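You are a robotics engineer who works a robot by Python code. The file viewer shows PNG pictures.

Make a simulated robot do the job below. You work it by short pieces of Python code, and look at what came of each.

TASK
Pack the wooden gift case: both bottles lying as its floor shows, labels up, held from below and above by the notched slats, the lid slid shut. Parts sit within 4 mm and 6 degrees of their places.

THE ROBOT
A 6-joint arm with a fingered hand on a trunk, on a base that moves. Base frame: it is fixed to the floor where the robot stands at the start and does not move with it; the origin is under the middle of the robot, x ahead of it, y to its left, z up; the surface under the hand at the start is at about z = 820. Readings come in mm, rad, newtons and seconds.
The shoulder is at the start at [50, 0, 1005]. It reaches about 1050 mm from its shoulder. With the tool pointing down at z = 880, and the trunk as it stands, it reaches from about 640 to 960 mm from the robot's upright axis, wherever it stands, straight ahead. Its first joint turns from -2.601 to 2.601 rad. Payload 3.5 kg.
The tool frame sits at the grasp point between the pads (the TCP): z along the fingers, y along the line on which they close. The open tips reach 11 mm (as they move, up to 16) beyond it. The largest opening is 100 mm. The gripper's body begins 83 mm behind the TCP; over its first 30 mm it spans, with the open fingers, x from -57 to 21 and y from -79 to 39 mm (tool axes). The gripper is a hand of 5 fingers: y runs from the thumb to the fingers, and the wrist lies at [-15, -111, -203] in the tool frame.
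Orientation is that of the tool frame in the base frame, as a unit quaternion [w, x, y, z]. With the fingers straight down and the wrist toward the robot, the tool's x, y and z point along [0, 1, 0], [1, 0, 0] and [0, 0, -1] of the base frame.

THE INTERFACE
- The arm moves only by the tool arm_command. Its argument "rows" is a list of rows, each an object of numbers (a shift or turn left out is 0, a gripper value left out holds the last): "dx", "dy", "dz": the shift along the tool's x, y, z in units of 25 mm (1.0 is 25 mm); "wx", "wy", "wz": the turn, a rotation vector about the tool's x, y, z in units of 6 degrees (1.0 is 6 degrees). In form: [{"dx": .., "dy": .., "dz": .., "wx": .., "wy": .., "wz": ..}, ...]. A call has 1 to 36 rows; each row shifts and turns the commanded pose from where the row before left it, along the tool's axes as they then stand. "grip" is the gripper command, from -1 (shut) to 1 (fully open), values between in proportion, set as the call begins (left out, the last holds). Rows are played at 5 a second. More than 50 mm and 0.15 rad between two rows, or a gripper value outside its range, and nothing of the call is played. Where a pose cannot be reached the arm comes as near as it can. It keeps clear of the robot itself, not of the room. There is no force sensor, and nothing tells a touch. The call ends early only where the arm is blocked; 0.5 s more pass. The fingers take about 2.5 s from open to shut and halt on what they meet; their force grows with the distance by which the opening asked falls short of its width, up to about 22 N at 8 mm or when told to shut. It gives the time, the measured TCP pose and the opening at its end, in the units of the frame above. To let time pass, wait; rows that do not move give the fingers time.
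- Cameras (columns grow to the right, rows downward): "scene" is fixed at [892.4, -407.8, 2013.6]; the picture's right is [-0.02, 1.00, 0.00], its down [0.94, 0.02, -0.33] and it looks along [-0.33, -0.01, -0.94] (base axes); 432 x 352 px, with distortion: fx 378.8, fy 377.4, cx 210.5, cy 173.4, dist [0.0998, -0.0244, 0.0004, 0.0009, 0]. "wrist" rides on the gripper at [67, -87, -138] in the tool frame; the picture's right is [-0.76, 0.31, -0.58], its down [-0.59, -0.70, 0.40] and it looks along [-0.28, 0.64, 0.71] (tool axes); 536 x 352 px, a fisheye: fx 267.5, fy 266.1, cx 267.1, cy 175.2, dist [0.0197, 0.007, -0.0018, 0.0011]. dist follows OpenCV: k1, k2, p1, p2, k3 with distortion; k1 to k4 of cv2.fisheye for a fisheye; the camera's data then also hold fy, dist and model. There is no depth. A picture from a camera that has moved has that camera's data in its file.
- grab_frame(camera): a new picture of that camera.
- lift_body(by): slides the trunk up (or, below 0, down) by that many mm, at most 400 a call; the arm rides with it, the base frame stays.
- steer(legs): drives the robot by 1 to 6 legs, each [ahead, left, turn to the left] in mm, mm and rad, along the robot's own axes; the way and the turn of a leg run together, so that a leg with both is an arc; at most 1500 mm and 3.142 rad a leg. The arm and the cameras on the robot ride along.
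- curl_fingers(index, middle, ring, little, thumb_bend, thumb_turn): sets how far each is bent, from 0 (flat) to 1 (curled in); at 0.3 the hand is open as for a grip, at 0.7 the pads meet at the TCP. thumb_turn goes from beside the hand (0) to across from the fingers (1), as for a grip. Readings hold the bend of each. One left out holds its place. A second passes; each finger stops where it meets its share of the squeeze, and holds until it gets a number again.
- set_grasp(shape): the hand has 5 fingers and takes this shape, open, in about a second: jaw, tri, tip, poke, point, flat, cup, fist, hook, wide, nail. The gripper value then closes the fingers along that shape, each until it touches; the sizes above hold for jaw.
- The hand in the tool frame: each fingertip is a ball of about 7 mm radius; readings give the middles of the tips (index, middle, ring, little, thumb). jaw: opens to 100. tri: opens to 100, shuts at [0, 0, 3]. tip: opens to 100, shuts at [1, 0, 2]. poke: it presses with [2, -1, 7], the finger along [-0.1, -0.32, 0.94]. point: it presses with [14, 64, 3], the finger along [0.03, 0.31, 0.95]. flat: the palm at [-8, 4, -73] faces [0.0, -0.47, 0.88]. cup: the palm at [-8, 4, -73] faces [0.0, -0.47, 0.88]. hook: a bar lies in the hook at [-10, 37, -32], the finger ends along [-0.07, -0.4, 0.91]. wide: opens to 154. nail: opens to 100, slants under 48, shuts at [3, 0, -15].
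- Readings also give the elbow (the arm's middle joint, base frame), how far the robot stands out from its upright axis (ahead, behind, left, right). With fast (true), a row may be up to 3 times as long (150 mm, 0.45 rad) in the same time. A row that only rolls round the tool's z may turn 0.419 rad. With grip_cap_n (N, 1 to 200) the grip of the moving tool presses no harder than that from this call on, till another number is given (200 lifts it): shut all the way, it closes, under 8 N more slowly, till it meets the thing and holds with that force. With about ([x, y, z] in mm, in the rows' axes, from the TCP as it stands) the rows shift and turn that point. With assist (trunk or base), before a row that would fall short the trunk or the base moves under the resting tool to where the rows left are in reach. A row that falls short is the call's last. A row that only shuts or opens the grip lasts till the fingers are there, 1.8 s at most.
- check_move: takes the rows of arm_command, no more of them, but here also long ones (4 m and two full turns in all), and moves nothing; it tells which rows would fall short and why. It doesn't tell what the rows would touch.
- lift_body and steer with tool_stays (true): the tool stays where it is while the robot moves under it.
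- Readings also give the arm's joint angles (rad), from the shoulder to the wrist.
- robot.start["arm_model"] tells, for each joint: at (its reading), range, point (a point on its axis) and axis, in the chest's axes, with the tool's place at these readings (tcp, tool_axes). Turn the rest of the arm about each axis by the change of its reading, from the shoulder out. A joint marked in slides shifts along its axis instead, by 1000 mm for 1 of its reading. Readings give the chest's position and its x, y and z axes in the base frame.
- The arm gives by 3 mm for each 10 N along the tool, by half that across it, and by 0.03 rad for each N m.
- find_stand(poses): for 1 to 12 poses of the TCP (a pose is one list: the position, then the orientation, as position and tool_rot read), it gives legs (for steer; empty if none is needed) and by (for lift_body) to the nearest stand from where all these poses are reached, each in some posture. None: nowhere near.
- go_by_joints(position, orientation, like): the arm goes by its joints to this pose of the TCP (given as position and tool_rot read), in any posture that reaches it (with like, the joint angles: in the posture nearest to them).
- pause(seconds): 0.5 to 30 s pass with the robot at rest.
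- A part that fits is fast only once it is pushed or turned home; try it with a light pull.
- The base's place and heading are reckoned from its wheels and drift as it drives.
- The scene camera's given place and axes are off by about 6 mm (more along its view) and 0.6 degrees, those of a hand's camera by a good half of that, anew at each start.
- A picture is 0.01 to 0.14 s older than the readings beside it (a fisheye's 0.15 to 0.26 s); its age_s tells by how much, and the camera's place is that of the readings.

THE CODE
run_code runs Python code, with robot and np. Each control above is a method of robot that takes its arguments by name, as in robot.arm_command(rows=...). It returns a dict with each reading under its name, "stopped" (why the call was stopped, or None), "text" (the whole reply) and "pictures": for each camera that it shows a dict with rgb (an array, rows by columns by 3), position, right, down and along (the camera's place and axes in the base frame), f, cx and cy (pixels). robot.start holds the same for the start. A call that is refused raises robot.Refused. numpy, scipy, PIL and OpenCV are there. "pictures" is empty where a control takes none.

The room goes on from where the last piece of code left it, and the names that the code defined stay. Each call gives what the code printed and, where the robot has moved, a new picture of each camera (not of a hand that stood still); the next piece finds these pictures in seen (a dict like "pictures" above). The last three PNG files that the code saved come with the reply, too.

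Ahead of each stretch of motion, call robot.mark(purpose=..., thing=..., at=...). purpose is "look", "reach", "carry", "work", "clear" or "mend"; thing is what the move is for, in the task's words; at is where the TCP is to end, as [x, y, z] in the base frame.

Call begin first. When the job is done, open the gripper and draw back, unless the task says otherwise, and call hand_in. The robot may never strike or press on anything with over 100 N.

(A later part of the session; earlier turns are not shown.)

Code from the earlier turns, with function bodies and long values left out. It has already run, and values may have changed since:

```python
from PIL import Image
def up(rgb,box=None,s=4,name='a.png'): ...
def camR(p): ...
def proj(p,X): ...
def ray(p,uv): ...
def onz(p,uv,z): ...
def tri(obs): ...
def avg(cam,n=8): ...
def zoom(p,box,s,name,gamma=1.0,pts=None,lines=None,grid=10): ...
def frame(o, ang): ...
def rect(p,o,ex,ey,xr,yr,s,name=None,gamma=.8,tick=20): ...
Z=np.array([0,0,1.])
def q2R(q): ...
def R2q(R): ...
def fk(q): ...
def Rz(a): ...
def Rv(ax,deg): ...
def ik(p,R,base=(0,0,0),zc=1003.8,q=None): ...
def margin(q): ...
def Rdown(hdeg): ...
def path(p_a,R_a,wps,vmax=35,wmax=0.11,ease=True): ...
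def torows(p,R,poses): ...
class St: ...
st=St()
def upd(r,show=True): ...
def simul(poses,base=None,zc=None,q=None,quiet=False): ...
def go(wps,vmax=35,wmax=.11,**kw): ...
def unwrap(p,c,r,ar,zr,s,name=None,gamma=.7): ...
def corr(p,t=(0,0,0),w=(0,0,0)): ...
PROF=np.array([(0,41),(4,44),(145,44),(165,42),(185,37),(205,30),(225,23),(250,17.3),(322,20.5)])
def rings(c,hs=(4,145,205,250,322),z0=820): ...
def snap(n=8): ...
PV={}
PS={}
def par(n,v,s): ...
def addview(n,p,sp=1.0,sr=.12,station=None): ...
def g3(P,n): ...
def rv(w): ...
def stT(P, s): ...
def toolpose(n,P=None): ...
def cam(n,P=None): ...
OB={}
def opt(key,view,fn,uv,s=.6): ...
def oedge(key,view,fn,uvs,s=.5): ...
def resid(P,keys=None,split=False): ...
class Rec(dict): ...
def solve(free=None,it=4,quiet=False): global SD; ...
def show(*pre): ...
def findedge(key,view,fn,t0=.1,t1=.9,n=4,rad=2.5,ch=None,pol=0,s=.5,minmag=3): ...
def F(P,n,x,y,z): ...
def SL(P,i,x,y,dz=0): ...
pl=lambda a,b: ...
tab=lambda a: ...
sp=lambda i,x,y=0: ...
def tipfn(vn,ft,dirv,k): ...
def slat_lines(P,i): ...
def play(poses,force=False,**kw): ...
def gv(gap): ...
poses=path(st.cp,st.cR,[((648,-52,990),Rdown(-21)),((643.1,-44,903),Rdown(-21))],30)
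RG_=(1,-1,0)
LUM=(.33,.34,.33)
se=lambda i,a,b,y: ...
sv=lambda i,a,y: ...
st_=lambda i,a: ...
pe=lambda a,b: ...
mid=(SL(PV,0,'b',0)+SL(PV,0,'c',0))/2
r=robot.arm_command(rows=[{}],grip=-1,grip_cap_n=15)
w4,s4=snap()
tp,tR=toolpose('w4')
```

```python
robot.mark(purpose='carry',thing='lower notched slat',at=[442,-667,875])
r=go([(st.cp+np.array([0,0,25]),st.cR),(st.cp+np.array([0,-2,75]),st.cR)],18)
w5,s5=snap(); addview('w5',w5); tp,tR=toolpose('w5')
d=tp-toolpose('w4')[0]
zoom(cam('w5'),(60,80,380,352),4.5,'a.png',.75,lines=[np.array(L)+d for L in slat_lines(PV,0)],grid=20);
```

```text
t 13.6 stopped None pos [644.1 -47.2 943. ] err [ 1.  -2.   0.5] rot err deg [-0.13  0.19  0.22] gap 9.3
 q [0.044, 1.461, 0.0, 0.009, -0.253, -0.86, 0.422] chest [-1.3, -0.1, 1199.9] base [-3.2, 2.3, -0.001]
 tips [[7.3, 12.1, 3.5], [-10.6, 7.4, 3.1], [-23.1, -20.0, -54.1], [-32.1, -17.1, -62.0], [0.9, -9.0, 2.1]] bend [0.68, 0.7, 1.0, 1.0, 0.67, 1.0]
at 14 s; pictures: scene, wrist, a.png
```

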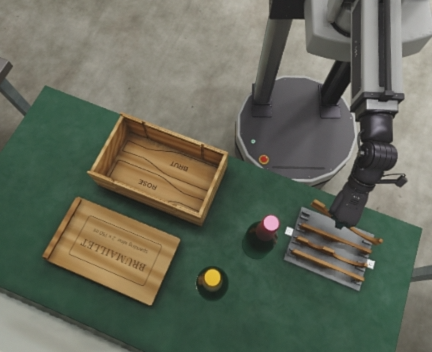

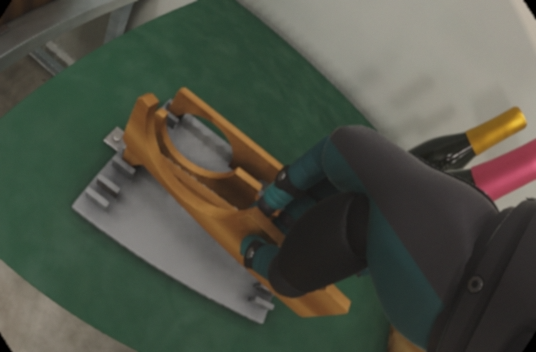

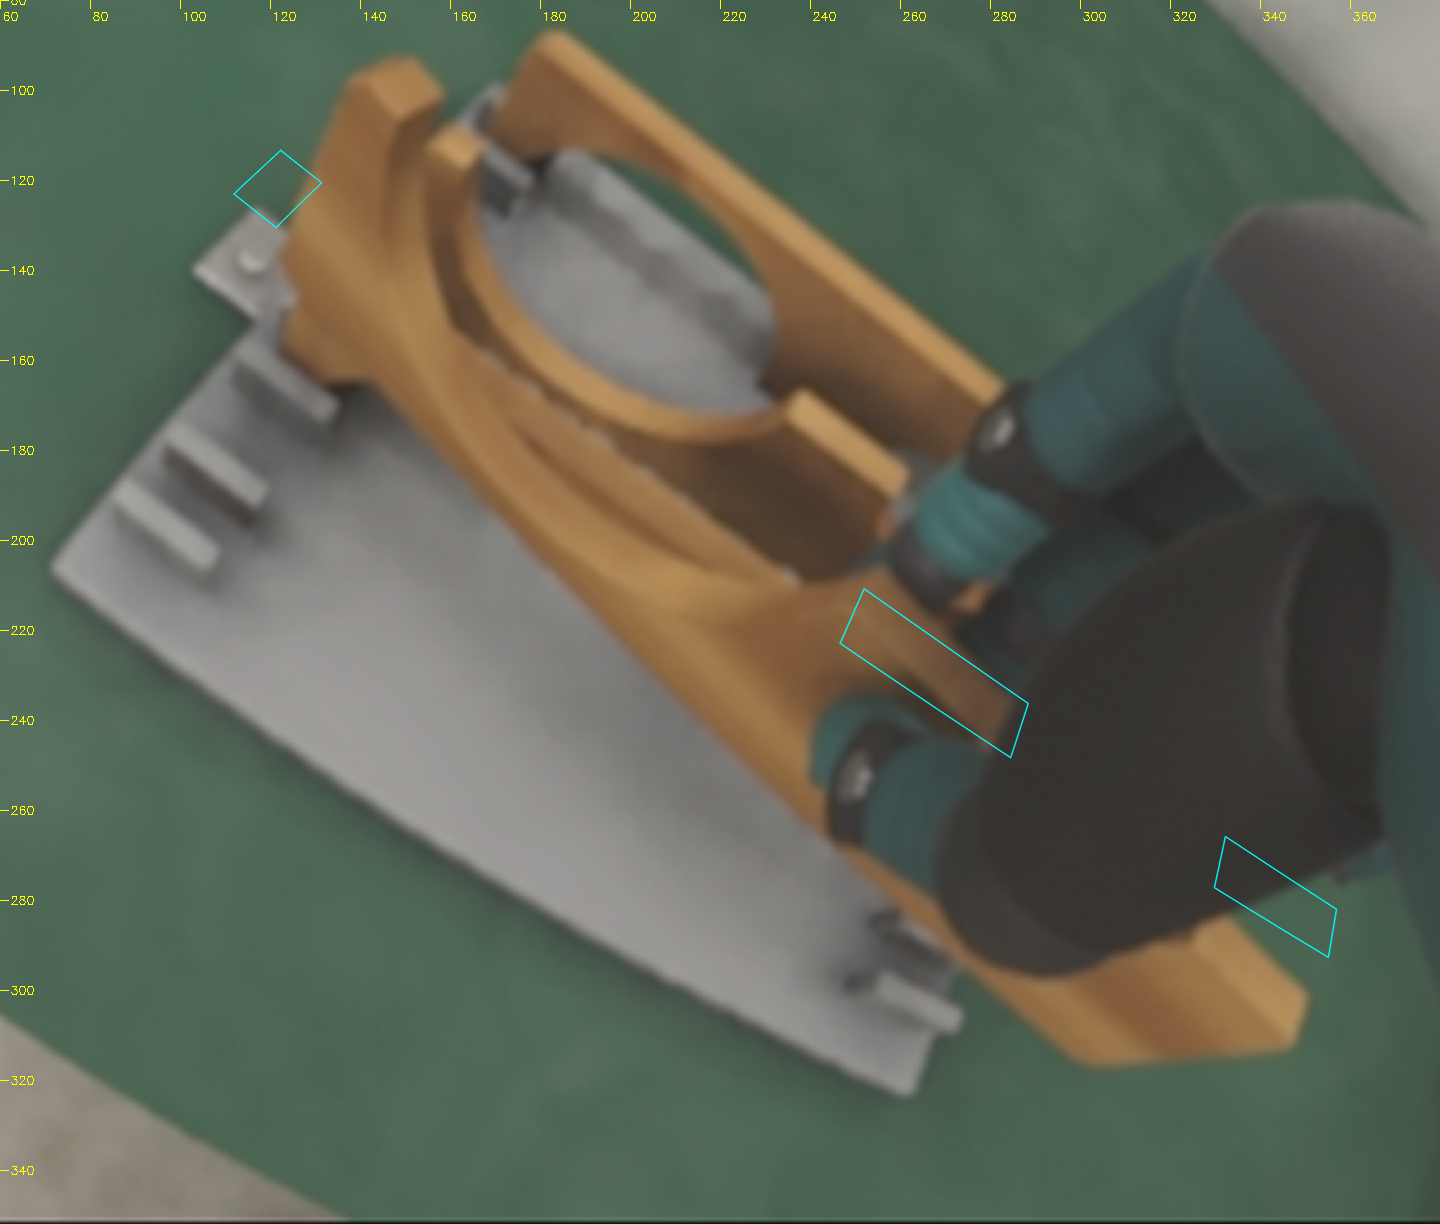

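```python
a=zoom(cam('w5'),(110,85,180,170),10,'a.png',.8,grid=5)
b=zoom(cam('w5'),(285,260,365,345),10,'a.png',.8,grid=5)
Image.fromarray(np.hstack([a,b])).save('a.png')
addview('s5',s5)
zoom(cam('s5'),(300,185,395,260),14,'b.png',.8,grid=5)
a=zoom(cam('w4'),(85,100,155,185),10,'c.png',.8,grid=5)
b=zoom(cam('w4'),(285,260,365,345),10,'c.png',.8,grid=5)
Image.fromarray(np.hstack([a,b])).save('c.png')
```

```text
at 14 s; pictures: a.png, b.png, c.png
```

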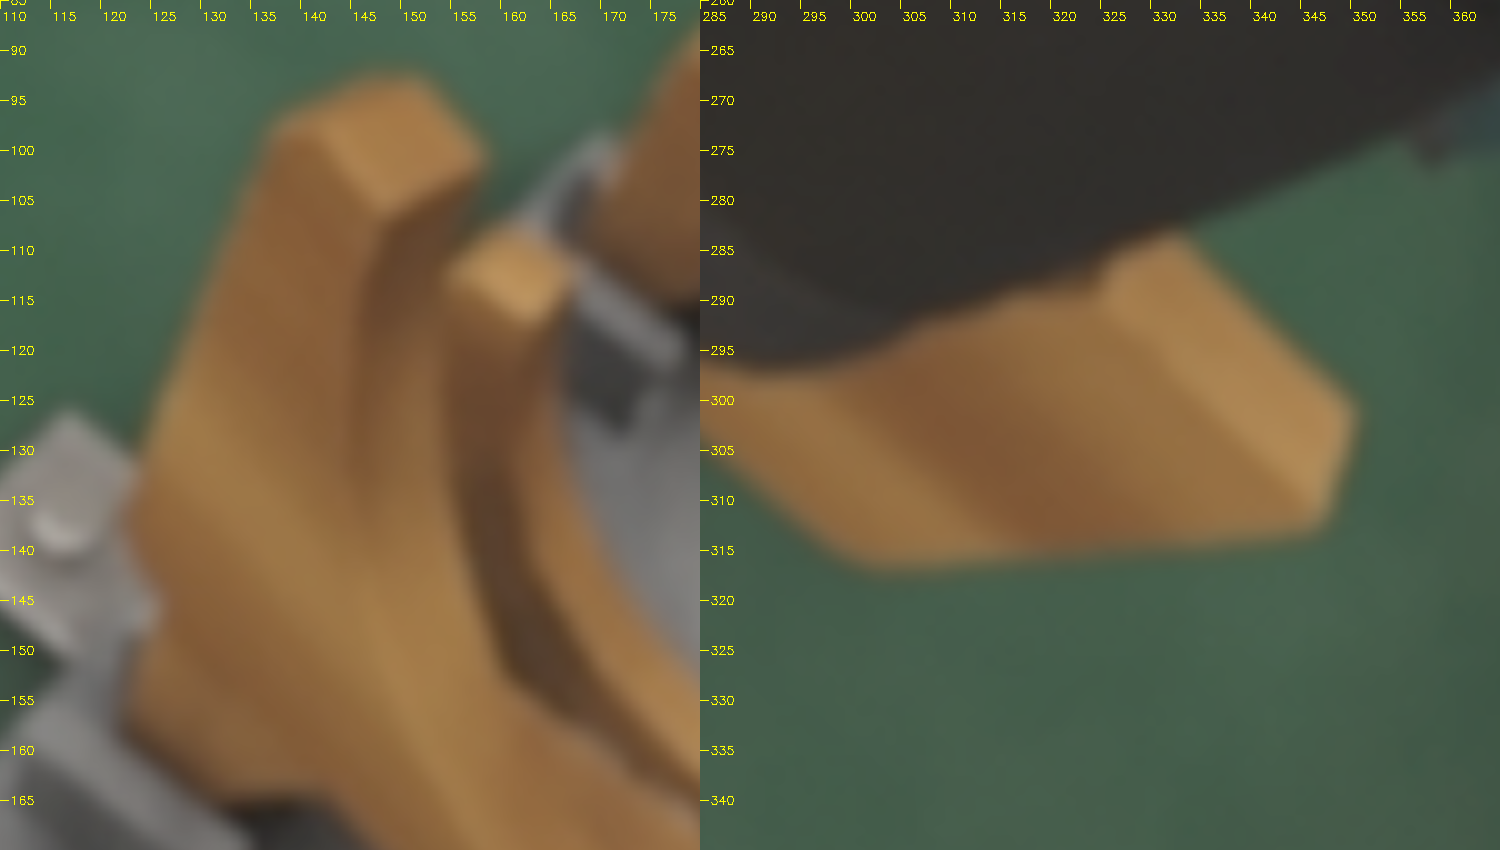

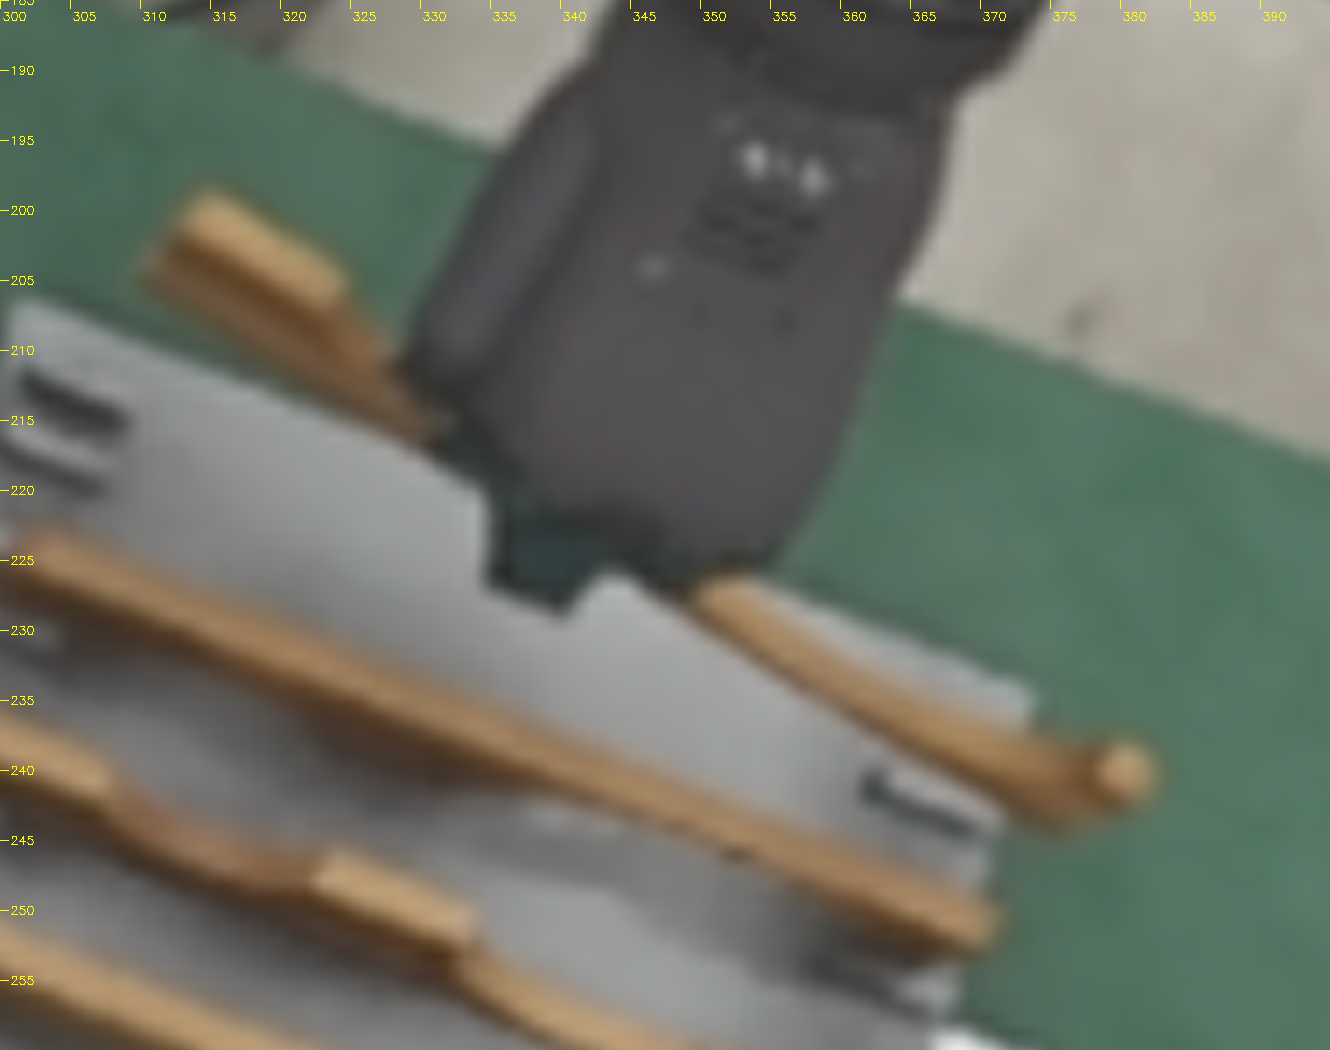

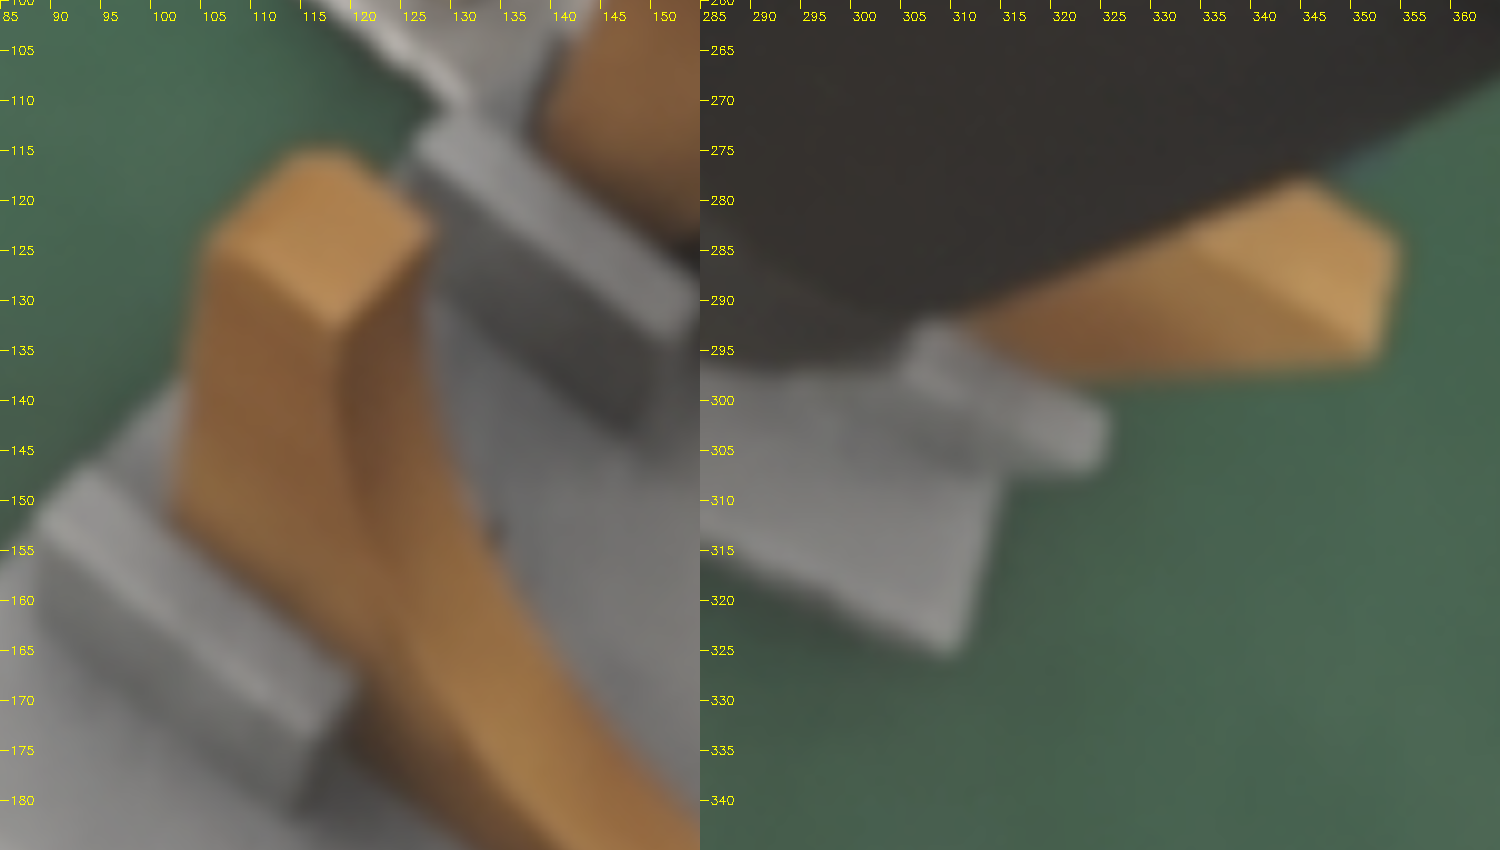

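```python
par('sl_bv',1.5,.7); PS['sl_d']=4
def sx(P,x):
    if not isinstance(x,str): return x
    return {'L':lambda:P['sl_L'],'-L':lambda:-P['sl_L'],'Lb':lambda:P['sl_L']-P['sl_bv'],'-Lb':lambda:P['sl_bv']-P['sl_L']}.get(x,lambda:P['sl_'+x])()
def held(h,t=(10.5,0,-9.5),w=(0,0,0),s=(5,10)):
    for i,k in enumerate('xyz'): par(h+'t'+k,t[i],s[0]); par(h+'w'+k,w[i],s[1])
def HP(P,h,vn,x,y,z,H='sl_Hl'):
    tp,tR=toolpose(vn,P); return tp+tR@(g3(P,h+'t')+rv(g3(P,h+'w'))@np.array([sx(P,x),y*P['sl_T'],z*P[H]]))
def hp(h,vn,x,y,z=0): return lambda P:HP(P,h,vn,x,y,z)
def he(h,vn,a,b): return lambda P:(HP(P,h,vn,*a),HP(P,h,vn,*b))
def held_lines(h,vn,upper=False):
    L=[]; f=lambda *a:HP(PV,h,vn,*a)
    for a,b in ([('-Lb','Lb')] if upper else [('-Lb','a'),('b','c'),('d','Lb')]): L.append([f(a,-1,0),f(b,-1,0),f(b,1,0),f(a,1,0),f(a,-1,0)])
    L.append([f('-Lb',-1,0),f('-Lb',-1,1),f('Lb',-1,1),f('Lb',-1,0)]); return L
def rack_edges(vn,far=(1,3),t0=.55):
    for i in far:
        findedge(vn+'s%df'%i,vn,se(i,'-L','L',1),t0,.95,rad=3); findedge(vn+'s%dn'%i,vn,se(i,'-L','L',-1),t0,.95,ch=LUM,rad=3)
    findedge(vn+'pn',vn,pe((-1,-1),(1,-1)),.05,.95,rad=3); findedge(vn+'pe',vn,pe((1,-1),(1,1)),.01,.08,1,rad=3); findedge(vn+'pe2',vn,pe((-1,-1),(-1,1)),.02,.08,1,rad=3)
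rack_edges('w4'); rack_edges('w5',(3,),.5)
held('h1',w=(0,0,13))
for j,(a,uv) in enumerate([(('d',-1),(148.3,107.3)),(('d',1),(159,100.8)),(('L',0),(142,95)),(('L',-.7,1),(121.8,137.3)),(('a',-1),(325.3,289.5)),(('-Lb',-1),(347.3,313.3)),(('-L',.7),(351,301.5)),(('-Lb',-1,1),(300.5,317))]): opt('h1_%d'%j,'w5',hp('h1','w5',*a),uv,.7)
for j,(a,uv) in enumerate([(('-L',0),(313.3,199.7)),(('L',0),(382.3,241)),(('a',0),(324,205.7))]): opt('h1s_%d'%j,'s5',hp('h1','w5',*a),uv,.6)
solve()
def held_edges(h,vn,upper=False,rad=2):
    BR=(1,0,-1); e=lambda k,a,b,*x,**kw: findedge(h+k,vn,he(h,vn,a,b),*x,rad=rad,**kw)
    e('vp',('L',-.7,0),('L',-.7,1),.1,.7,2,ch=RG_); e('vm',('-Lb',-1,0),('-Lb',-1,1),.1,.9,3,ch=RG_)
    e('ep',('L',-1,0),('L',1,0),.3,.7,1,ch=RG_); e('em',('-L',-1,0),('-L',1,0),.3,.7,1,ch=RG_)
    if not upper:
        e('b1',(-10,-1,1),(70,-1,1),0,1,4,ch=RG_); e('b2',(-100,-1,1),(-75,-1,1),0,1,2,ch=RG_); e('tf',(-100,1,0),(-78,1,0),0,1,2,ch=RG_)
held_edges('h1','w5'); solve(); show('wt','ww','zt','sl','h1')
zoom(cam('w5'),(60,80,380,352),4.5,'a.png',.75,lines=held_lines('h1','w5'),grid=20);
```

```text
rms 0.6 worst [('h1_2', np.float64(2.5)), ('h1_6', np.float64(2.1)), ('w3s1f', np.float64(2.0)), ('h1_5', np.float64(1.5)), ('mw2_4', np.float64(1.5)), ('mw0_2', np.float64(1.3))]
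rms 0.63 worst [('h1ep', np.float64(2.9)), ('h1_2', np.float64(2.5)), ('h1_6', np.float64(2.2)), ('w3s1f', np.float64(1.9)), ('h1_4', np.float64(1.6)), ('mw0_2', np.float64(1.4))]
wtx=1.36±1.06  wwx=-0.08±0.22  wty=-6.20±1.21  wwy=0.25±0.15  wtz=1.09±2.04  wwz=0.06±0.18  zt=819.75±2.27  sl_L=103.16±0.33  sl_T=4.80±0.07  sl_Hl=50.25±0.58  sl_Hu=51.10±0.67  sl_a=-71.71±0.46  sl_b=-26.33±0.42  sl_c=4.93±0.47  sl_d=92.85±0.53  sl_bv=0.30±0.48  h1tx=12.26±1.15  h1wx=2.89±0.51  h1ty=3.06±1.15  h1wy=1.13±0.39  h1tz=-11.24±1.90  h1wz=12.28±0.36
at 14 s; pictures: a.png
```

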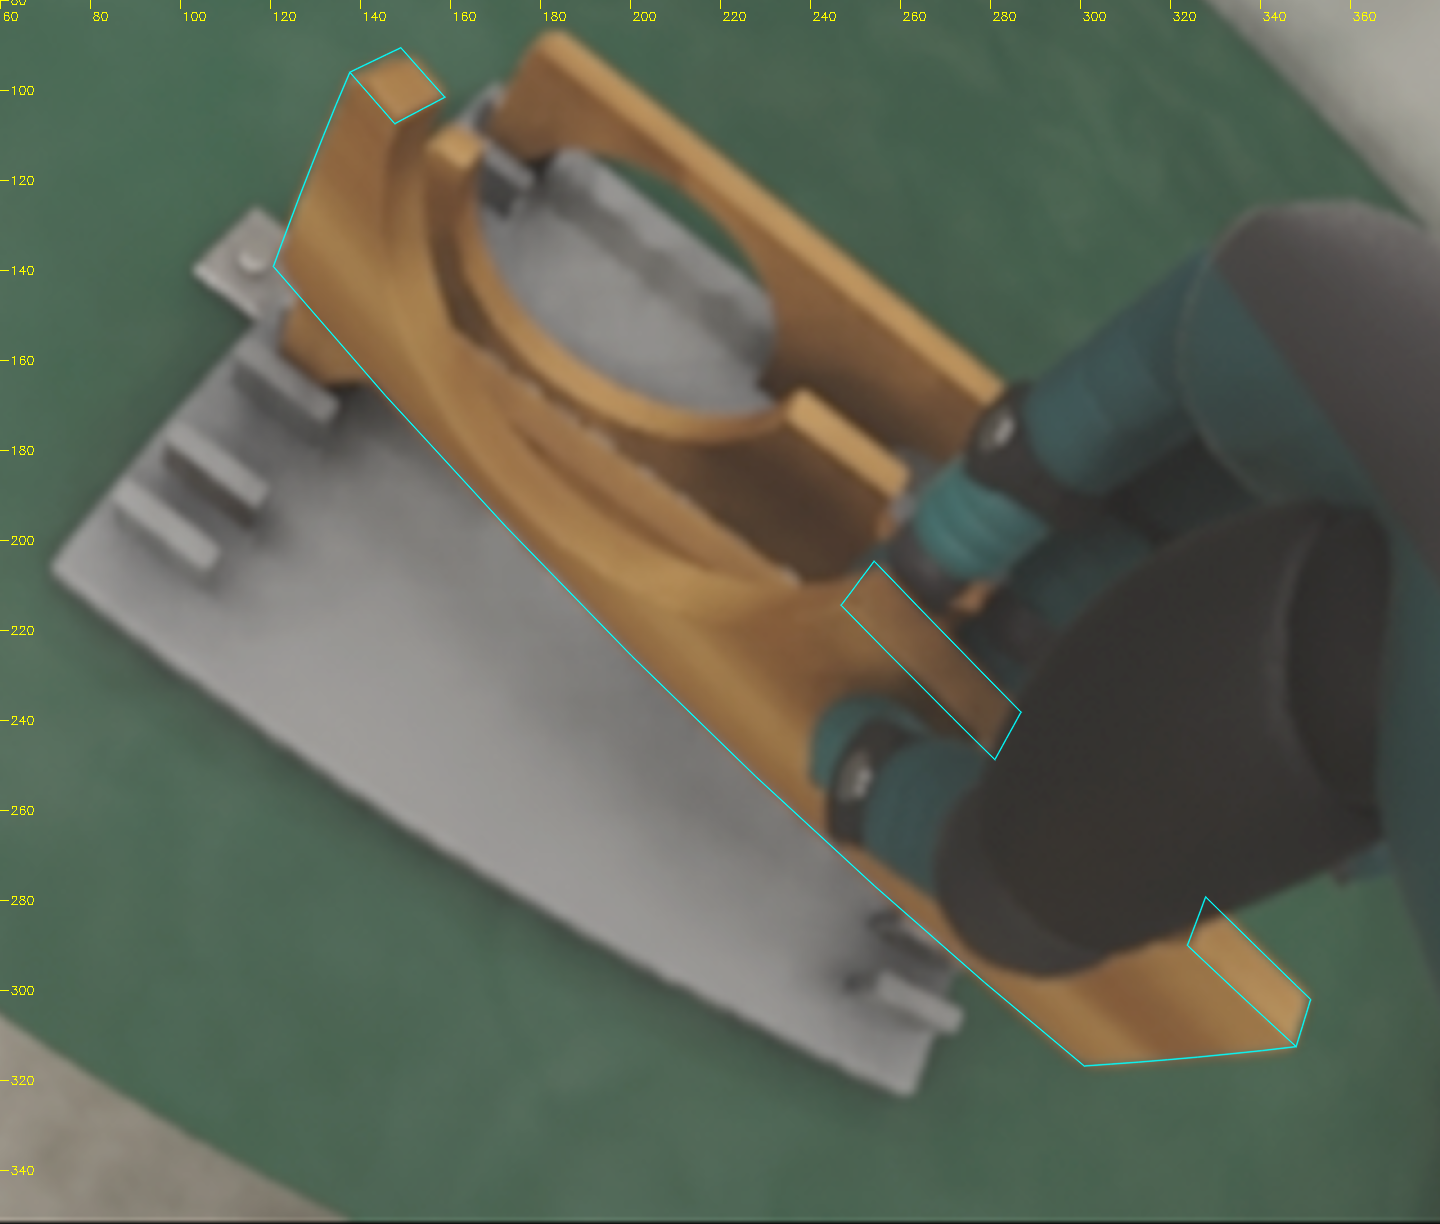

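```python
par('sl_E',104.5,2); par('sl_ch',2,1)
_sx=sx
def sx(P,x):
    if not isinstance(x,str): return x
    if x=='E': return P['sl_E']
    if x=='-E': return -P['sl_E']
    if x=='Lb': return P['sl_E']-P['sl_ch']
    if x=='-Lb': return P['sl_ch']-P['sl_E']
    return _sx(P,x)
for j in (2,3,5,6,7): OB.pop('h1_%d'%j)
for k in list(OB):
    if k[:2] in('w2','w3') and (k[2:4] in('v0','v2','v3') or k[2:]=='s0e'): OB.pop(k)
def held_lines(h,vn,upper=False):
    L=[]; f=lambda *a:HP(PV,h,vn,*a); c=PV['sl_ch']/50
    for a,b in ([('-Lb','Lb')] if upper else [('-Lb','a'),('b','c'),('d','Lb')]): L.append([f(a,-1,0),f(b,-1,0),f(b,1,0),f(a,1,0),f(a,-1,0)])
    L.append([f('-Lb',-1,0),f('-E',-1,c),f('-E',-1,1-c),f('-Lb',-1,1),f('Lb',-1,1),f('E',-1,1-c),f('E',-1,c),f('Lb',-1,0)]); return L
def held_edges(h,vn,upper=False,rad=2,ch=RG_):
    e=lambda k,a,b,*x,**kw: findedge(h+k,vn,he(h,vn,a,b),*x,rad=rad,ch=ch,**kw)
    e('vp',('E',-1,0),('E',-1,1),.1,.7,2); e('vm',('-E',-1,0),('-E',-1,1),.1,.9,3)
    e('ep',('E',-1,.04),('E',1,.04),.3,.7,1,s=1); e('em',('-Lb',-1,0),('-Lb',1,0),.3,.7,1,s=1)
    if not upper:
        e('b1',(-10,-1,1),(70,-1,1),0,1,4); e('b2',(-100,-1,1),(-75,-1,1),0,1,2); e('tf',(-100,1,0),(-78,1,0),0,1,2)
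held_edges('h1','w5'); solve(); show('sl','h1')
par('c_x',483,30); par('c_y',-568,30); par('c_a',-21,5); par('c_L',183,10); par('c_W',111,10); par('c_T',11,3); par('c_H',120,15); par('c_F',10,4); par('c_E',104,15)
par('c_A',100,6); par('c_B',-100,6); par('c_gw',5.5,2); par('c_gd',6,2); par('c_TE',11,3)
def CP(P,x,y,z):
    def ev(e): 
        if not isinstance(e,str): return e
        return eval(e,{},_CV(P))
    return F(P,'c',ev(x),ev(y),ev(z))
class _CV(dict):
    def __init__(s,P): s.P=P
    def __getitem__(s,k): return s.P['c_'+k]
cpn=lambda *a:(lambda P:CP(P,*a))
ce=lambda a,b:(lambda P:(CP(P,*a),CP(P,*b)))
for j,(a,uv) in enumerate([(('-L','W','H'),(86,171.8)),(('L','W','H'),(200.5,217.2)),(('L','-W','H'),(227.8,152.2)),(('-L','-W','H'),(121,111.8)),(('L','W',0),(201.7,226)),(('-L','W',0),(97,184.8)),(('A','-W+T-gd','H'),(202,143.8)),(('B','-W+T-gd','H'),(143,120.8)),(('A','-W+T','F'),(202,158.7)),(('B','-W+T','F'),(147.5,138.3)),(('L-TE','-W+T','H'),(223.3,154)),(('L-TE','W-T','H'),(198.3,212))]): opt('cs_%d'%j,'s',cpn(*a),uv,1)
solve(); show('c_')
def case_lines():
    f=lambda *a:CP(PV,*a); L=[]
    L.append([f('-L','W','H'),f('L','W','H'),f('L','-W','H'),f('-L','-W','H'),f('-L','-W+T','H'),f('L-TE','-W+T','H'),f('L-TE','W-T','H'),f('-L','W-T','H'),f('-L','W','H')])
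    L.append([f('-L','W-T','E'),f('-L','-W+T','E'),f('-L+TE','-W+T','E'),f('-L+TE','W-T','E'),f('-L','W-T','E')])
    L.append([f('-L+TE','W-T','F'),f('L-TE','W-T','F'),f('L-TE','-W+T','F'),f('-L+TE','-W+T','F'),f('-L+TE','W-T','F')])
    for g in 'AB':
        for s in '+-':
            i='%s(W-T)'%s; o='%s(W-T+gd)'%s
            L.append([f(g+'-gw',i,'F'),f(g+'-gw',i,'H'),f(g+'-gw',o,'H'),f(g+'+gw',o,'H'),f(g+'+gw',i,'H'),f(g+'+gw',i,'F')])
    return L
zoom(cam('s'),(80,105,240,235),9,'a.png',0.8,lines=case_lines())
zoom(cam('w5'),(60,80,380,352),4.5,'b.png',.75,lines=held_lines('h1','w5'),grid=20)
cs=cam('s'); print('rose top',onz(cs,(270.8,222.7),1141),'brut top',onz(cs,(212,277),1141))
```

```text
rms 0.5 worst [('w3s1f', np.float64(2.0)), ('mw2_4', np.float64(1.8)), ('mw0_7', np.float64(1.1)), ('mw2_2', np.float64(1.0)), ('mw0_2', np.float64(1.0)), ('tip0_t', np.float64(0.9))]
sl_L=103.03±0.34  sl_T=4.73±0.08  sl_Hl=51.80±0.75  sl_Hu=52.16±0.74  sl_a=-71.35±0.50  sl_b=-26.17±0.44  sl_c=5.12±0.49  sl_d=93.75±1.21  sl_bv=0.30±0.00  h1tx=11.48±1.35  h1wx=2.38±0.62  h1ty=3.09±1.21  h1wy=0.97±0.51  h1tz=-11.68±1.98  h1wz=12.36±0.41  sl_E=103.17±1.00  sl_ch=2.06±0.81
rms 0.49 worst [('w3s1f', np.float64(2.0)), ('mw2_4', np.float64(1.8)), ('mw0_7', np.float64(1.1)), ('mw2_2', np.float64(1.0)), ('mw0_2', np.float64(1.0)), ('tip2_t', np.float64(0.9))]
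c_x=480.25±3.75  c_y=-578.79±3.22  c_a=-21.20±0.42  c_L=183.85±1.76  c_W=110.27±1.50  c_T=11.42±1.83  c_H=119.88±5.22  c_F=9.89±3.72  c_E=104.00±0.00  c_A=99.03±2.53  c_B=-102.06±2.64  c_gw=5.50±0.00  c_gd=6.70±1.68  c_TE=11.25±2.02
rose top [[ 704.86 -276.39 1141.  ]] brut top [[ 828.52 -410.15 1141.  ]]
at 14 s; pictures: a.png, b.png
```

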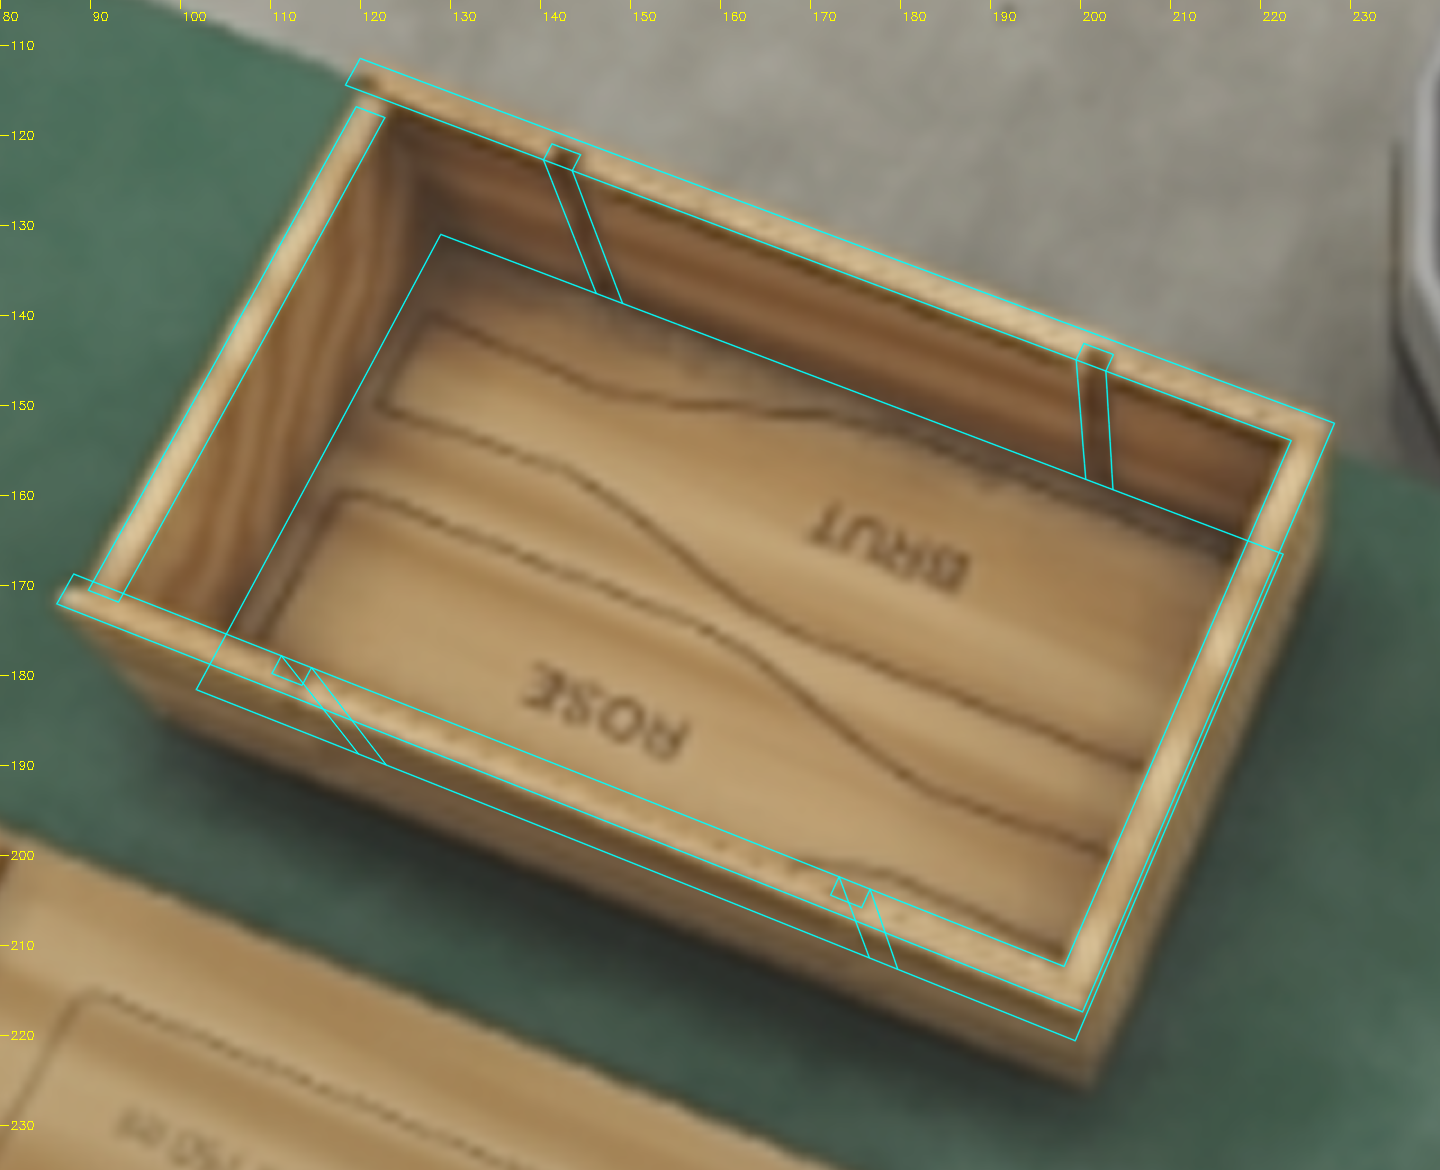

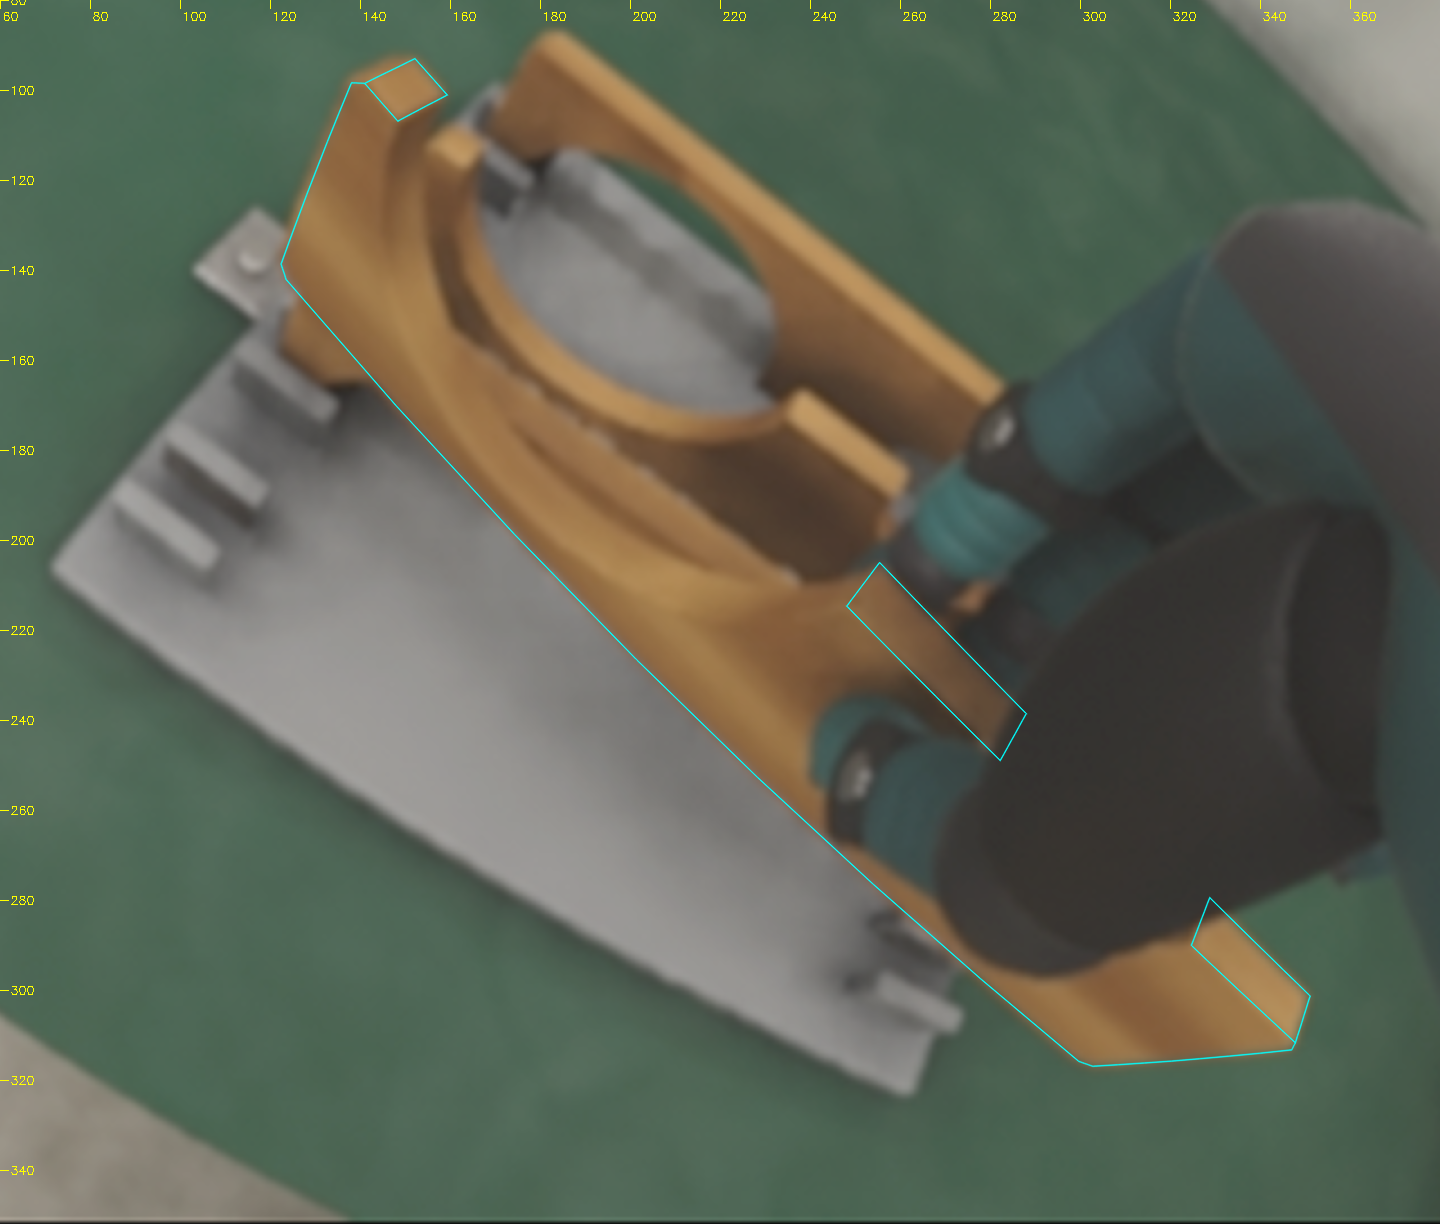

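```python
HAND=np.array([(-15,-111,-203,58),(-15,-78,-158,42),(-15,-48,-118,35),(0,-10,-95,22),(-35,-10,-95,24),(2,22,-75,15),(-20,24,-75,15),(-42,20,-78,15),(0,-35,-65,22),(72,-92,-145,24),(40,-100,-165,15)],float)
BOT={'rose':np.array([704.9,-276.4]),'brut':np.array([828.5,-410.2])}
def cframe():
    a=np.radians(PV['c_a']); return np.array([PV['c_x'],PV['c_y'],PV['zt']]),np.array([-np.sin(a),np.cos(a),0]),np.array([np.cos(a),np.sin(a),0])
def C(x,y,z): o,U,V=cframe(); return o+x*U+y*V+z*Z
def toC(X): o,U,V=cframe(); return (np.array(X)-o)@np.array([U,V,Z]).T
def boxd(X,lo,hi):
    q=np.maximum(np.array(lo)-X,X-np.array(hi)); return np.linalg.norm(np.maximum(q,0),axis=-1)+np.minimum(q.max(-1),0)
def clear(poses,extra=None,bots=None,base=None,zc=None,quiet=False):
    base=st.r['robot x, y, heading'] if base is None else base; zc=st.r['chest position'][2] if zc is None else zc
    sh=np.array([base[0]+50*np.cos(base[2]),base[1]+50*np.sin(base[2]),zc]); out={}
    def rec(k,d,i):
        if k not in out or d.min()<out[k][0]: out[k]=(round(float(d.min()),1),i,int(d.argmin()))
    for i,(p,R) in enumerate(poses):
        w=p+R@HAND[0,:3]; dv=(sh-w)/np.linalg.norm(sh-w)
        parts={'hand':np.c_[p+HAND[:,:3]@R.T,HAND[:,3]],'arm':np.array([np.r_[w+dv*t,52 if t<130 else 70] for t in range(40,460,40)])}
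        if extra is not None: parts['held']=np.c_[p+extra[:,:3]@R.T,extra[:,3]]
        for n,Sx in parts.items():
            X,rr=Sx[:,:3],Sx[:,3]; Xc=toC(X); L,W,T,H=[PV['c_'+k] for k in 'LWTH']
            d=np.min([boxd(Xc,(-L,W-T,0),(L,W,H)),boxd(Xc,(-L,-W,0),(L,-W+T,H)),boxd(Xc,(L-T,-W,0),(L,W,H)),boxd(Xc,(-L,-W,0),(-L+T,W,PV['c_E']))],0)-rr; rec(n+'/case',d,i)
            rec(n+'/table',X[:,2]-PV['zt']-rr,i)
            a=np.radians(PV['rk_a']); Xr=(X-F(PV,'rk',0,0,0))@np.array([[-np.sin(a),np.cos(a),0],[np.cos(a),np.sin(a),0],Z]).T
            rec(n+'/rack',boxd(Xr,(-105,-27,0),(105,70,58))-rr,i)
            for b,c in (BOT if bots is None else bots).items():
                hs=np.arange(0,323,6.); rs=np.interp(hs,*PROF.T); rho=np.linalg.norm(X[:,:2]-c,axis=1)
                rec(n+'/'+b,np.hypot(np.maximum(rho[:,None]-rs,0),X[:,2:3]-PV['zt']-hs).min(1)-rr,i)
    if not quiet: print({k:v for k,v in out.items() if v[0]<70})
    return out
def slat_sph(h): return np.array([np.r_[g3(PV,h+'t')+rv(g3(PV,h+'w'))@[x,0,z],6] for x in np.linspace(-100,100,9) for z in (4,47)])
def tool_for(h,ps,Rs):
    Rt=Rs@rv(g3(PV,h+'w')).T; return ps-Rt@g3(PV,h+'t'),Rt
RB=Rdown(PV['c_a']-90); pB,RtB=tool_for('h1',C(60,0,255),RB)
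poses=path(st.cp,st.cR,[((632,-75,1020),Rdown(-38)),((575,-185,1075),Rdown(-75)),((528,-300,1085),Rdown(-96)),(pB,RtB)],40,.12)
simul(poses); c=clear(poses,slat_sph('h1'))
```

```text
n 19 min margins [1.84 0.67 9.   0.03 2.25 0.47 1.76] min|q6| 0.89 end q [ 0.73  1.67  0.    0.13 -0.59 -1.32  1.04] max step [0.07 0.06 0.   0.02 0.05 0.1  0.1 ]
{'held/rack': (38.6, 0, 17), 'held/rose': (20.3, 10, 17)}
at 14 s; pictures: none, as the robot has not moved
```

```python
poses=path(st.cp,st.cR,[((632,-70,1025),Rdown(-38)),((562,-172,1095),Rdown(-76)),((508,-290,1110),Rdown(-98)),(pB,RtB)],40,.12)
simul(poses); c=clear(poses,slat_sph('h1'))
r=play(poses) if min(x[0] for x in c.values())>28 else None
if r:
    w6,s6=snap(); addview('w6',w6); addview('s6',s6)
    zoom(cam('w6'),(0,0,536,352),3,'a.png',.75,grid=20)
    zoom(cam('w6'),(0,0,536,352),3,'b.png',.75,lines=case_lines()+held_lines('h1','w6'),grid=20)
```

```text
n 20 min margins [1.84 0.61 9.   0.03 2.24 0.4  1.76] min|q6| 0.89 end q [ 0.73  1.67  0.    0.13 -0.59 -1.32  1.04] max step [0.07 0.06 0.   0.02 0.05 0.1  0.1 ]
{'held/rack': (38.9, 0, 17), 'held/rose': (46.4, 10, 16)}
t 18.7 stopped None pos [ 491.4 -517.7 1065.7] err [0.7  0.8  2.88] rot err deg [ 0.11 -0.03  0.1 ] gap 9.1
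 q [0.726, 1.677, 0.0, 0.124, -0.59, -1.325, 1.031] chest [-1.0, -0.3, 1199.9] base [-3.2, 2.3, -0.001]
 tips [[8.1, 11.5, 2.3], [-13.0, 8.0, 2.9], [-22.9, -18.6, -54.9], [-31.9, -17.2, -63.1], [-2.9, -8.9, 1.9]] bend [0.67, 0.7, 1.0, 1.0, 0.68, 1.0]
at 19 s; pictures: scene, wrist, a.png, b.png
```

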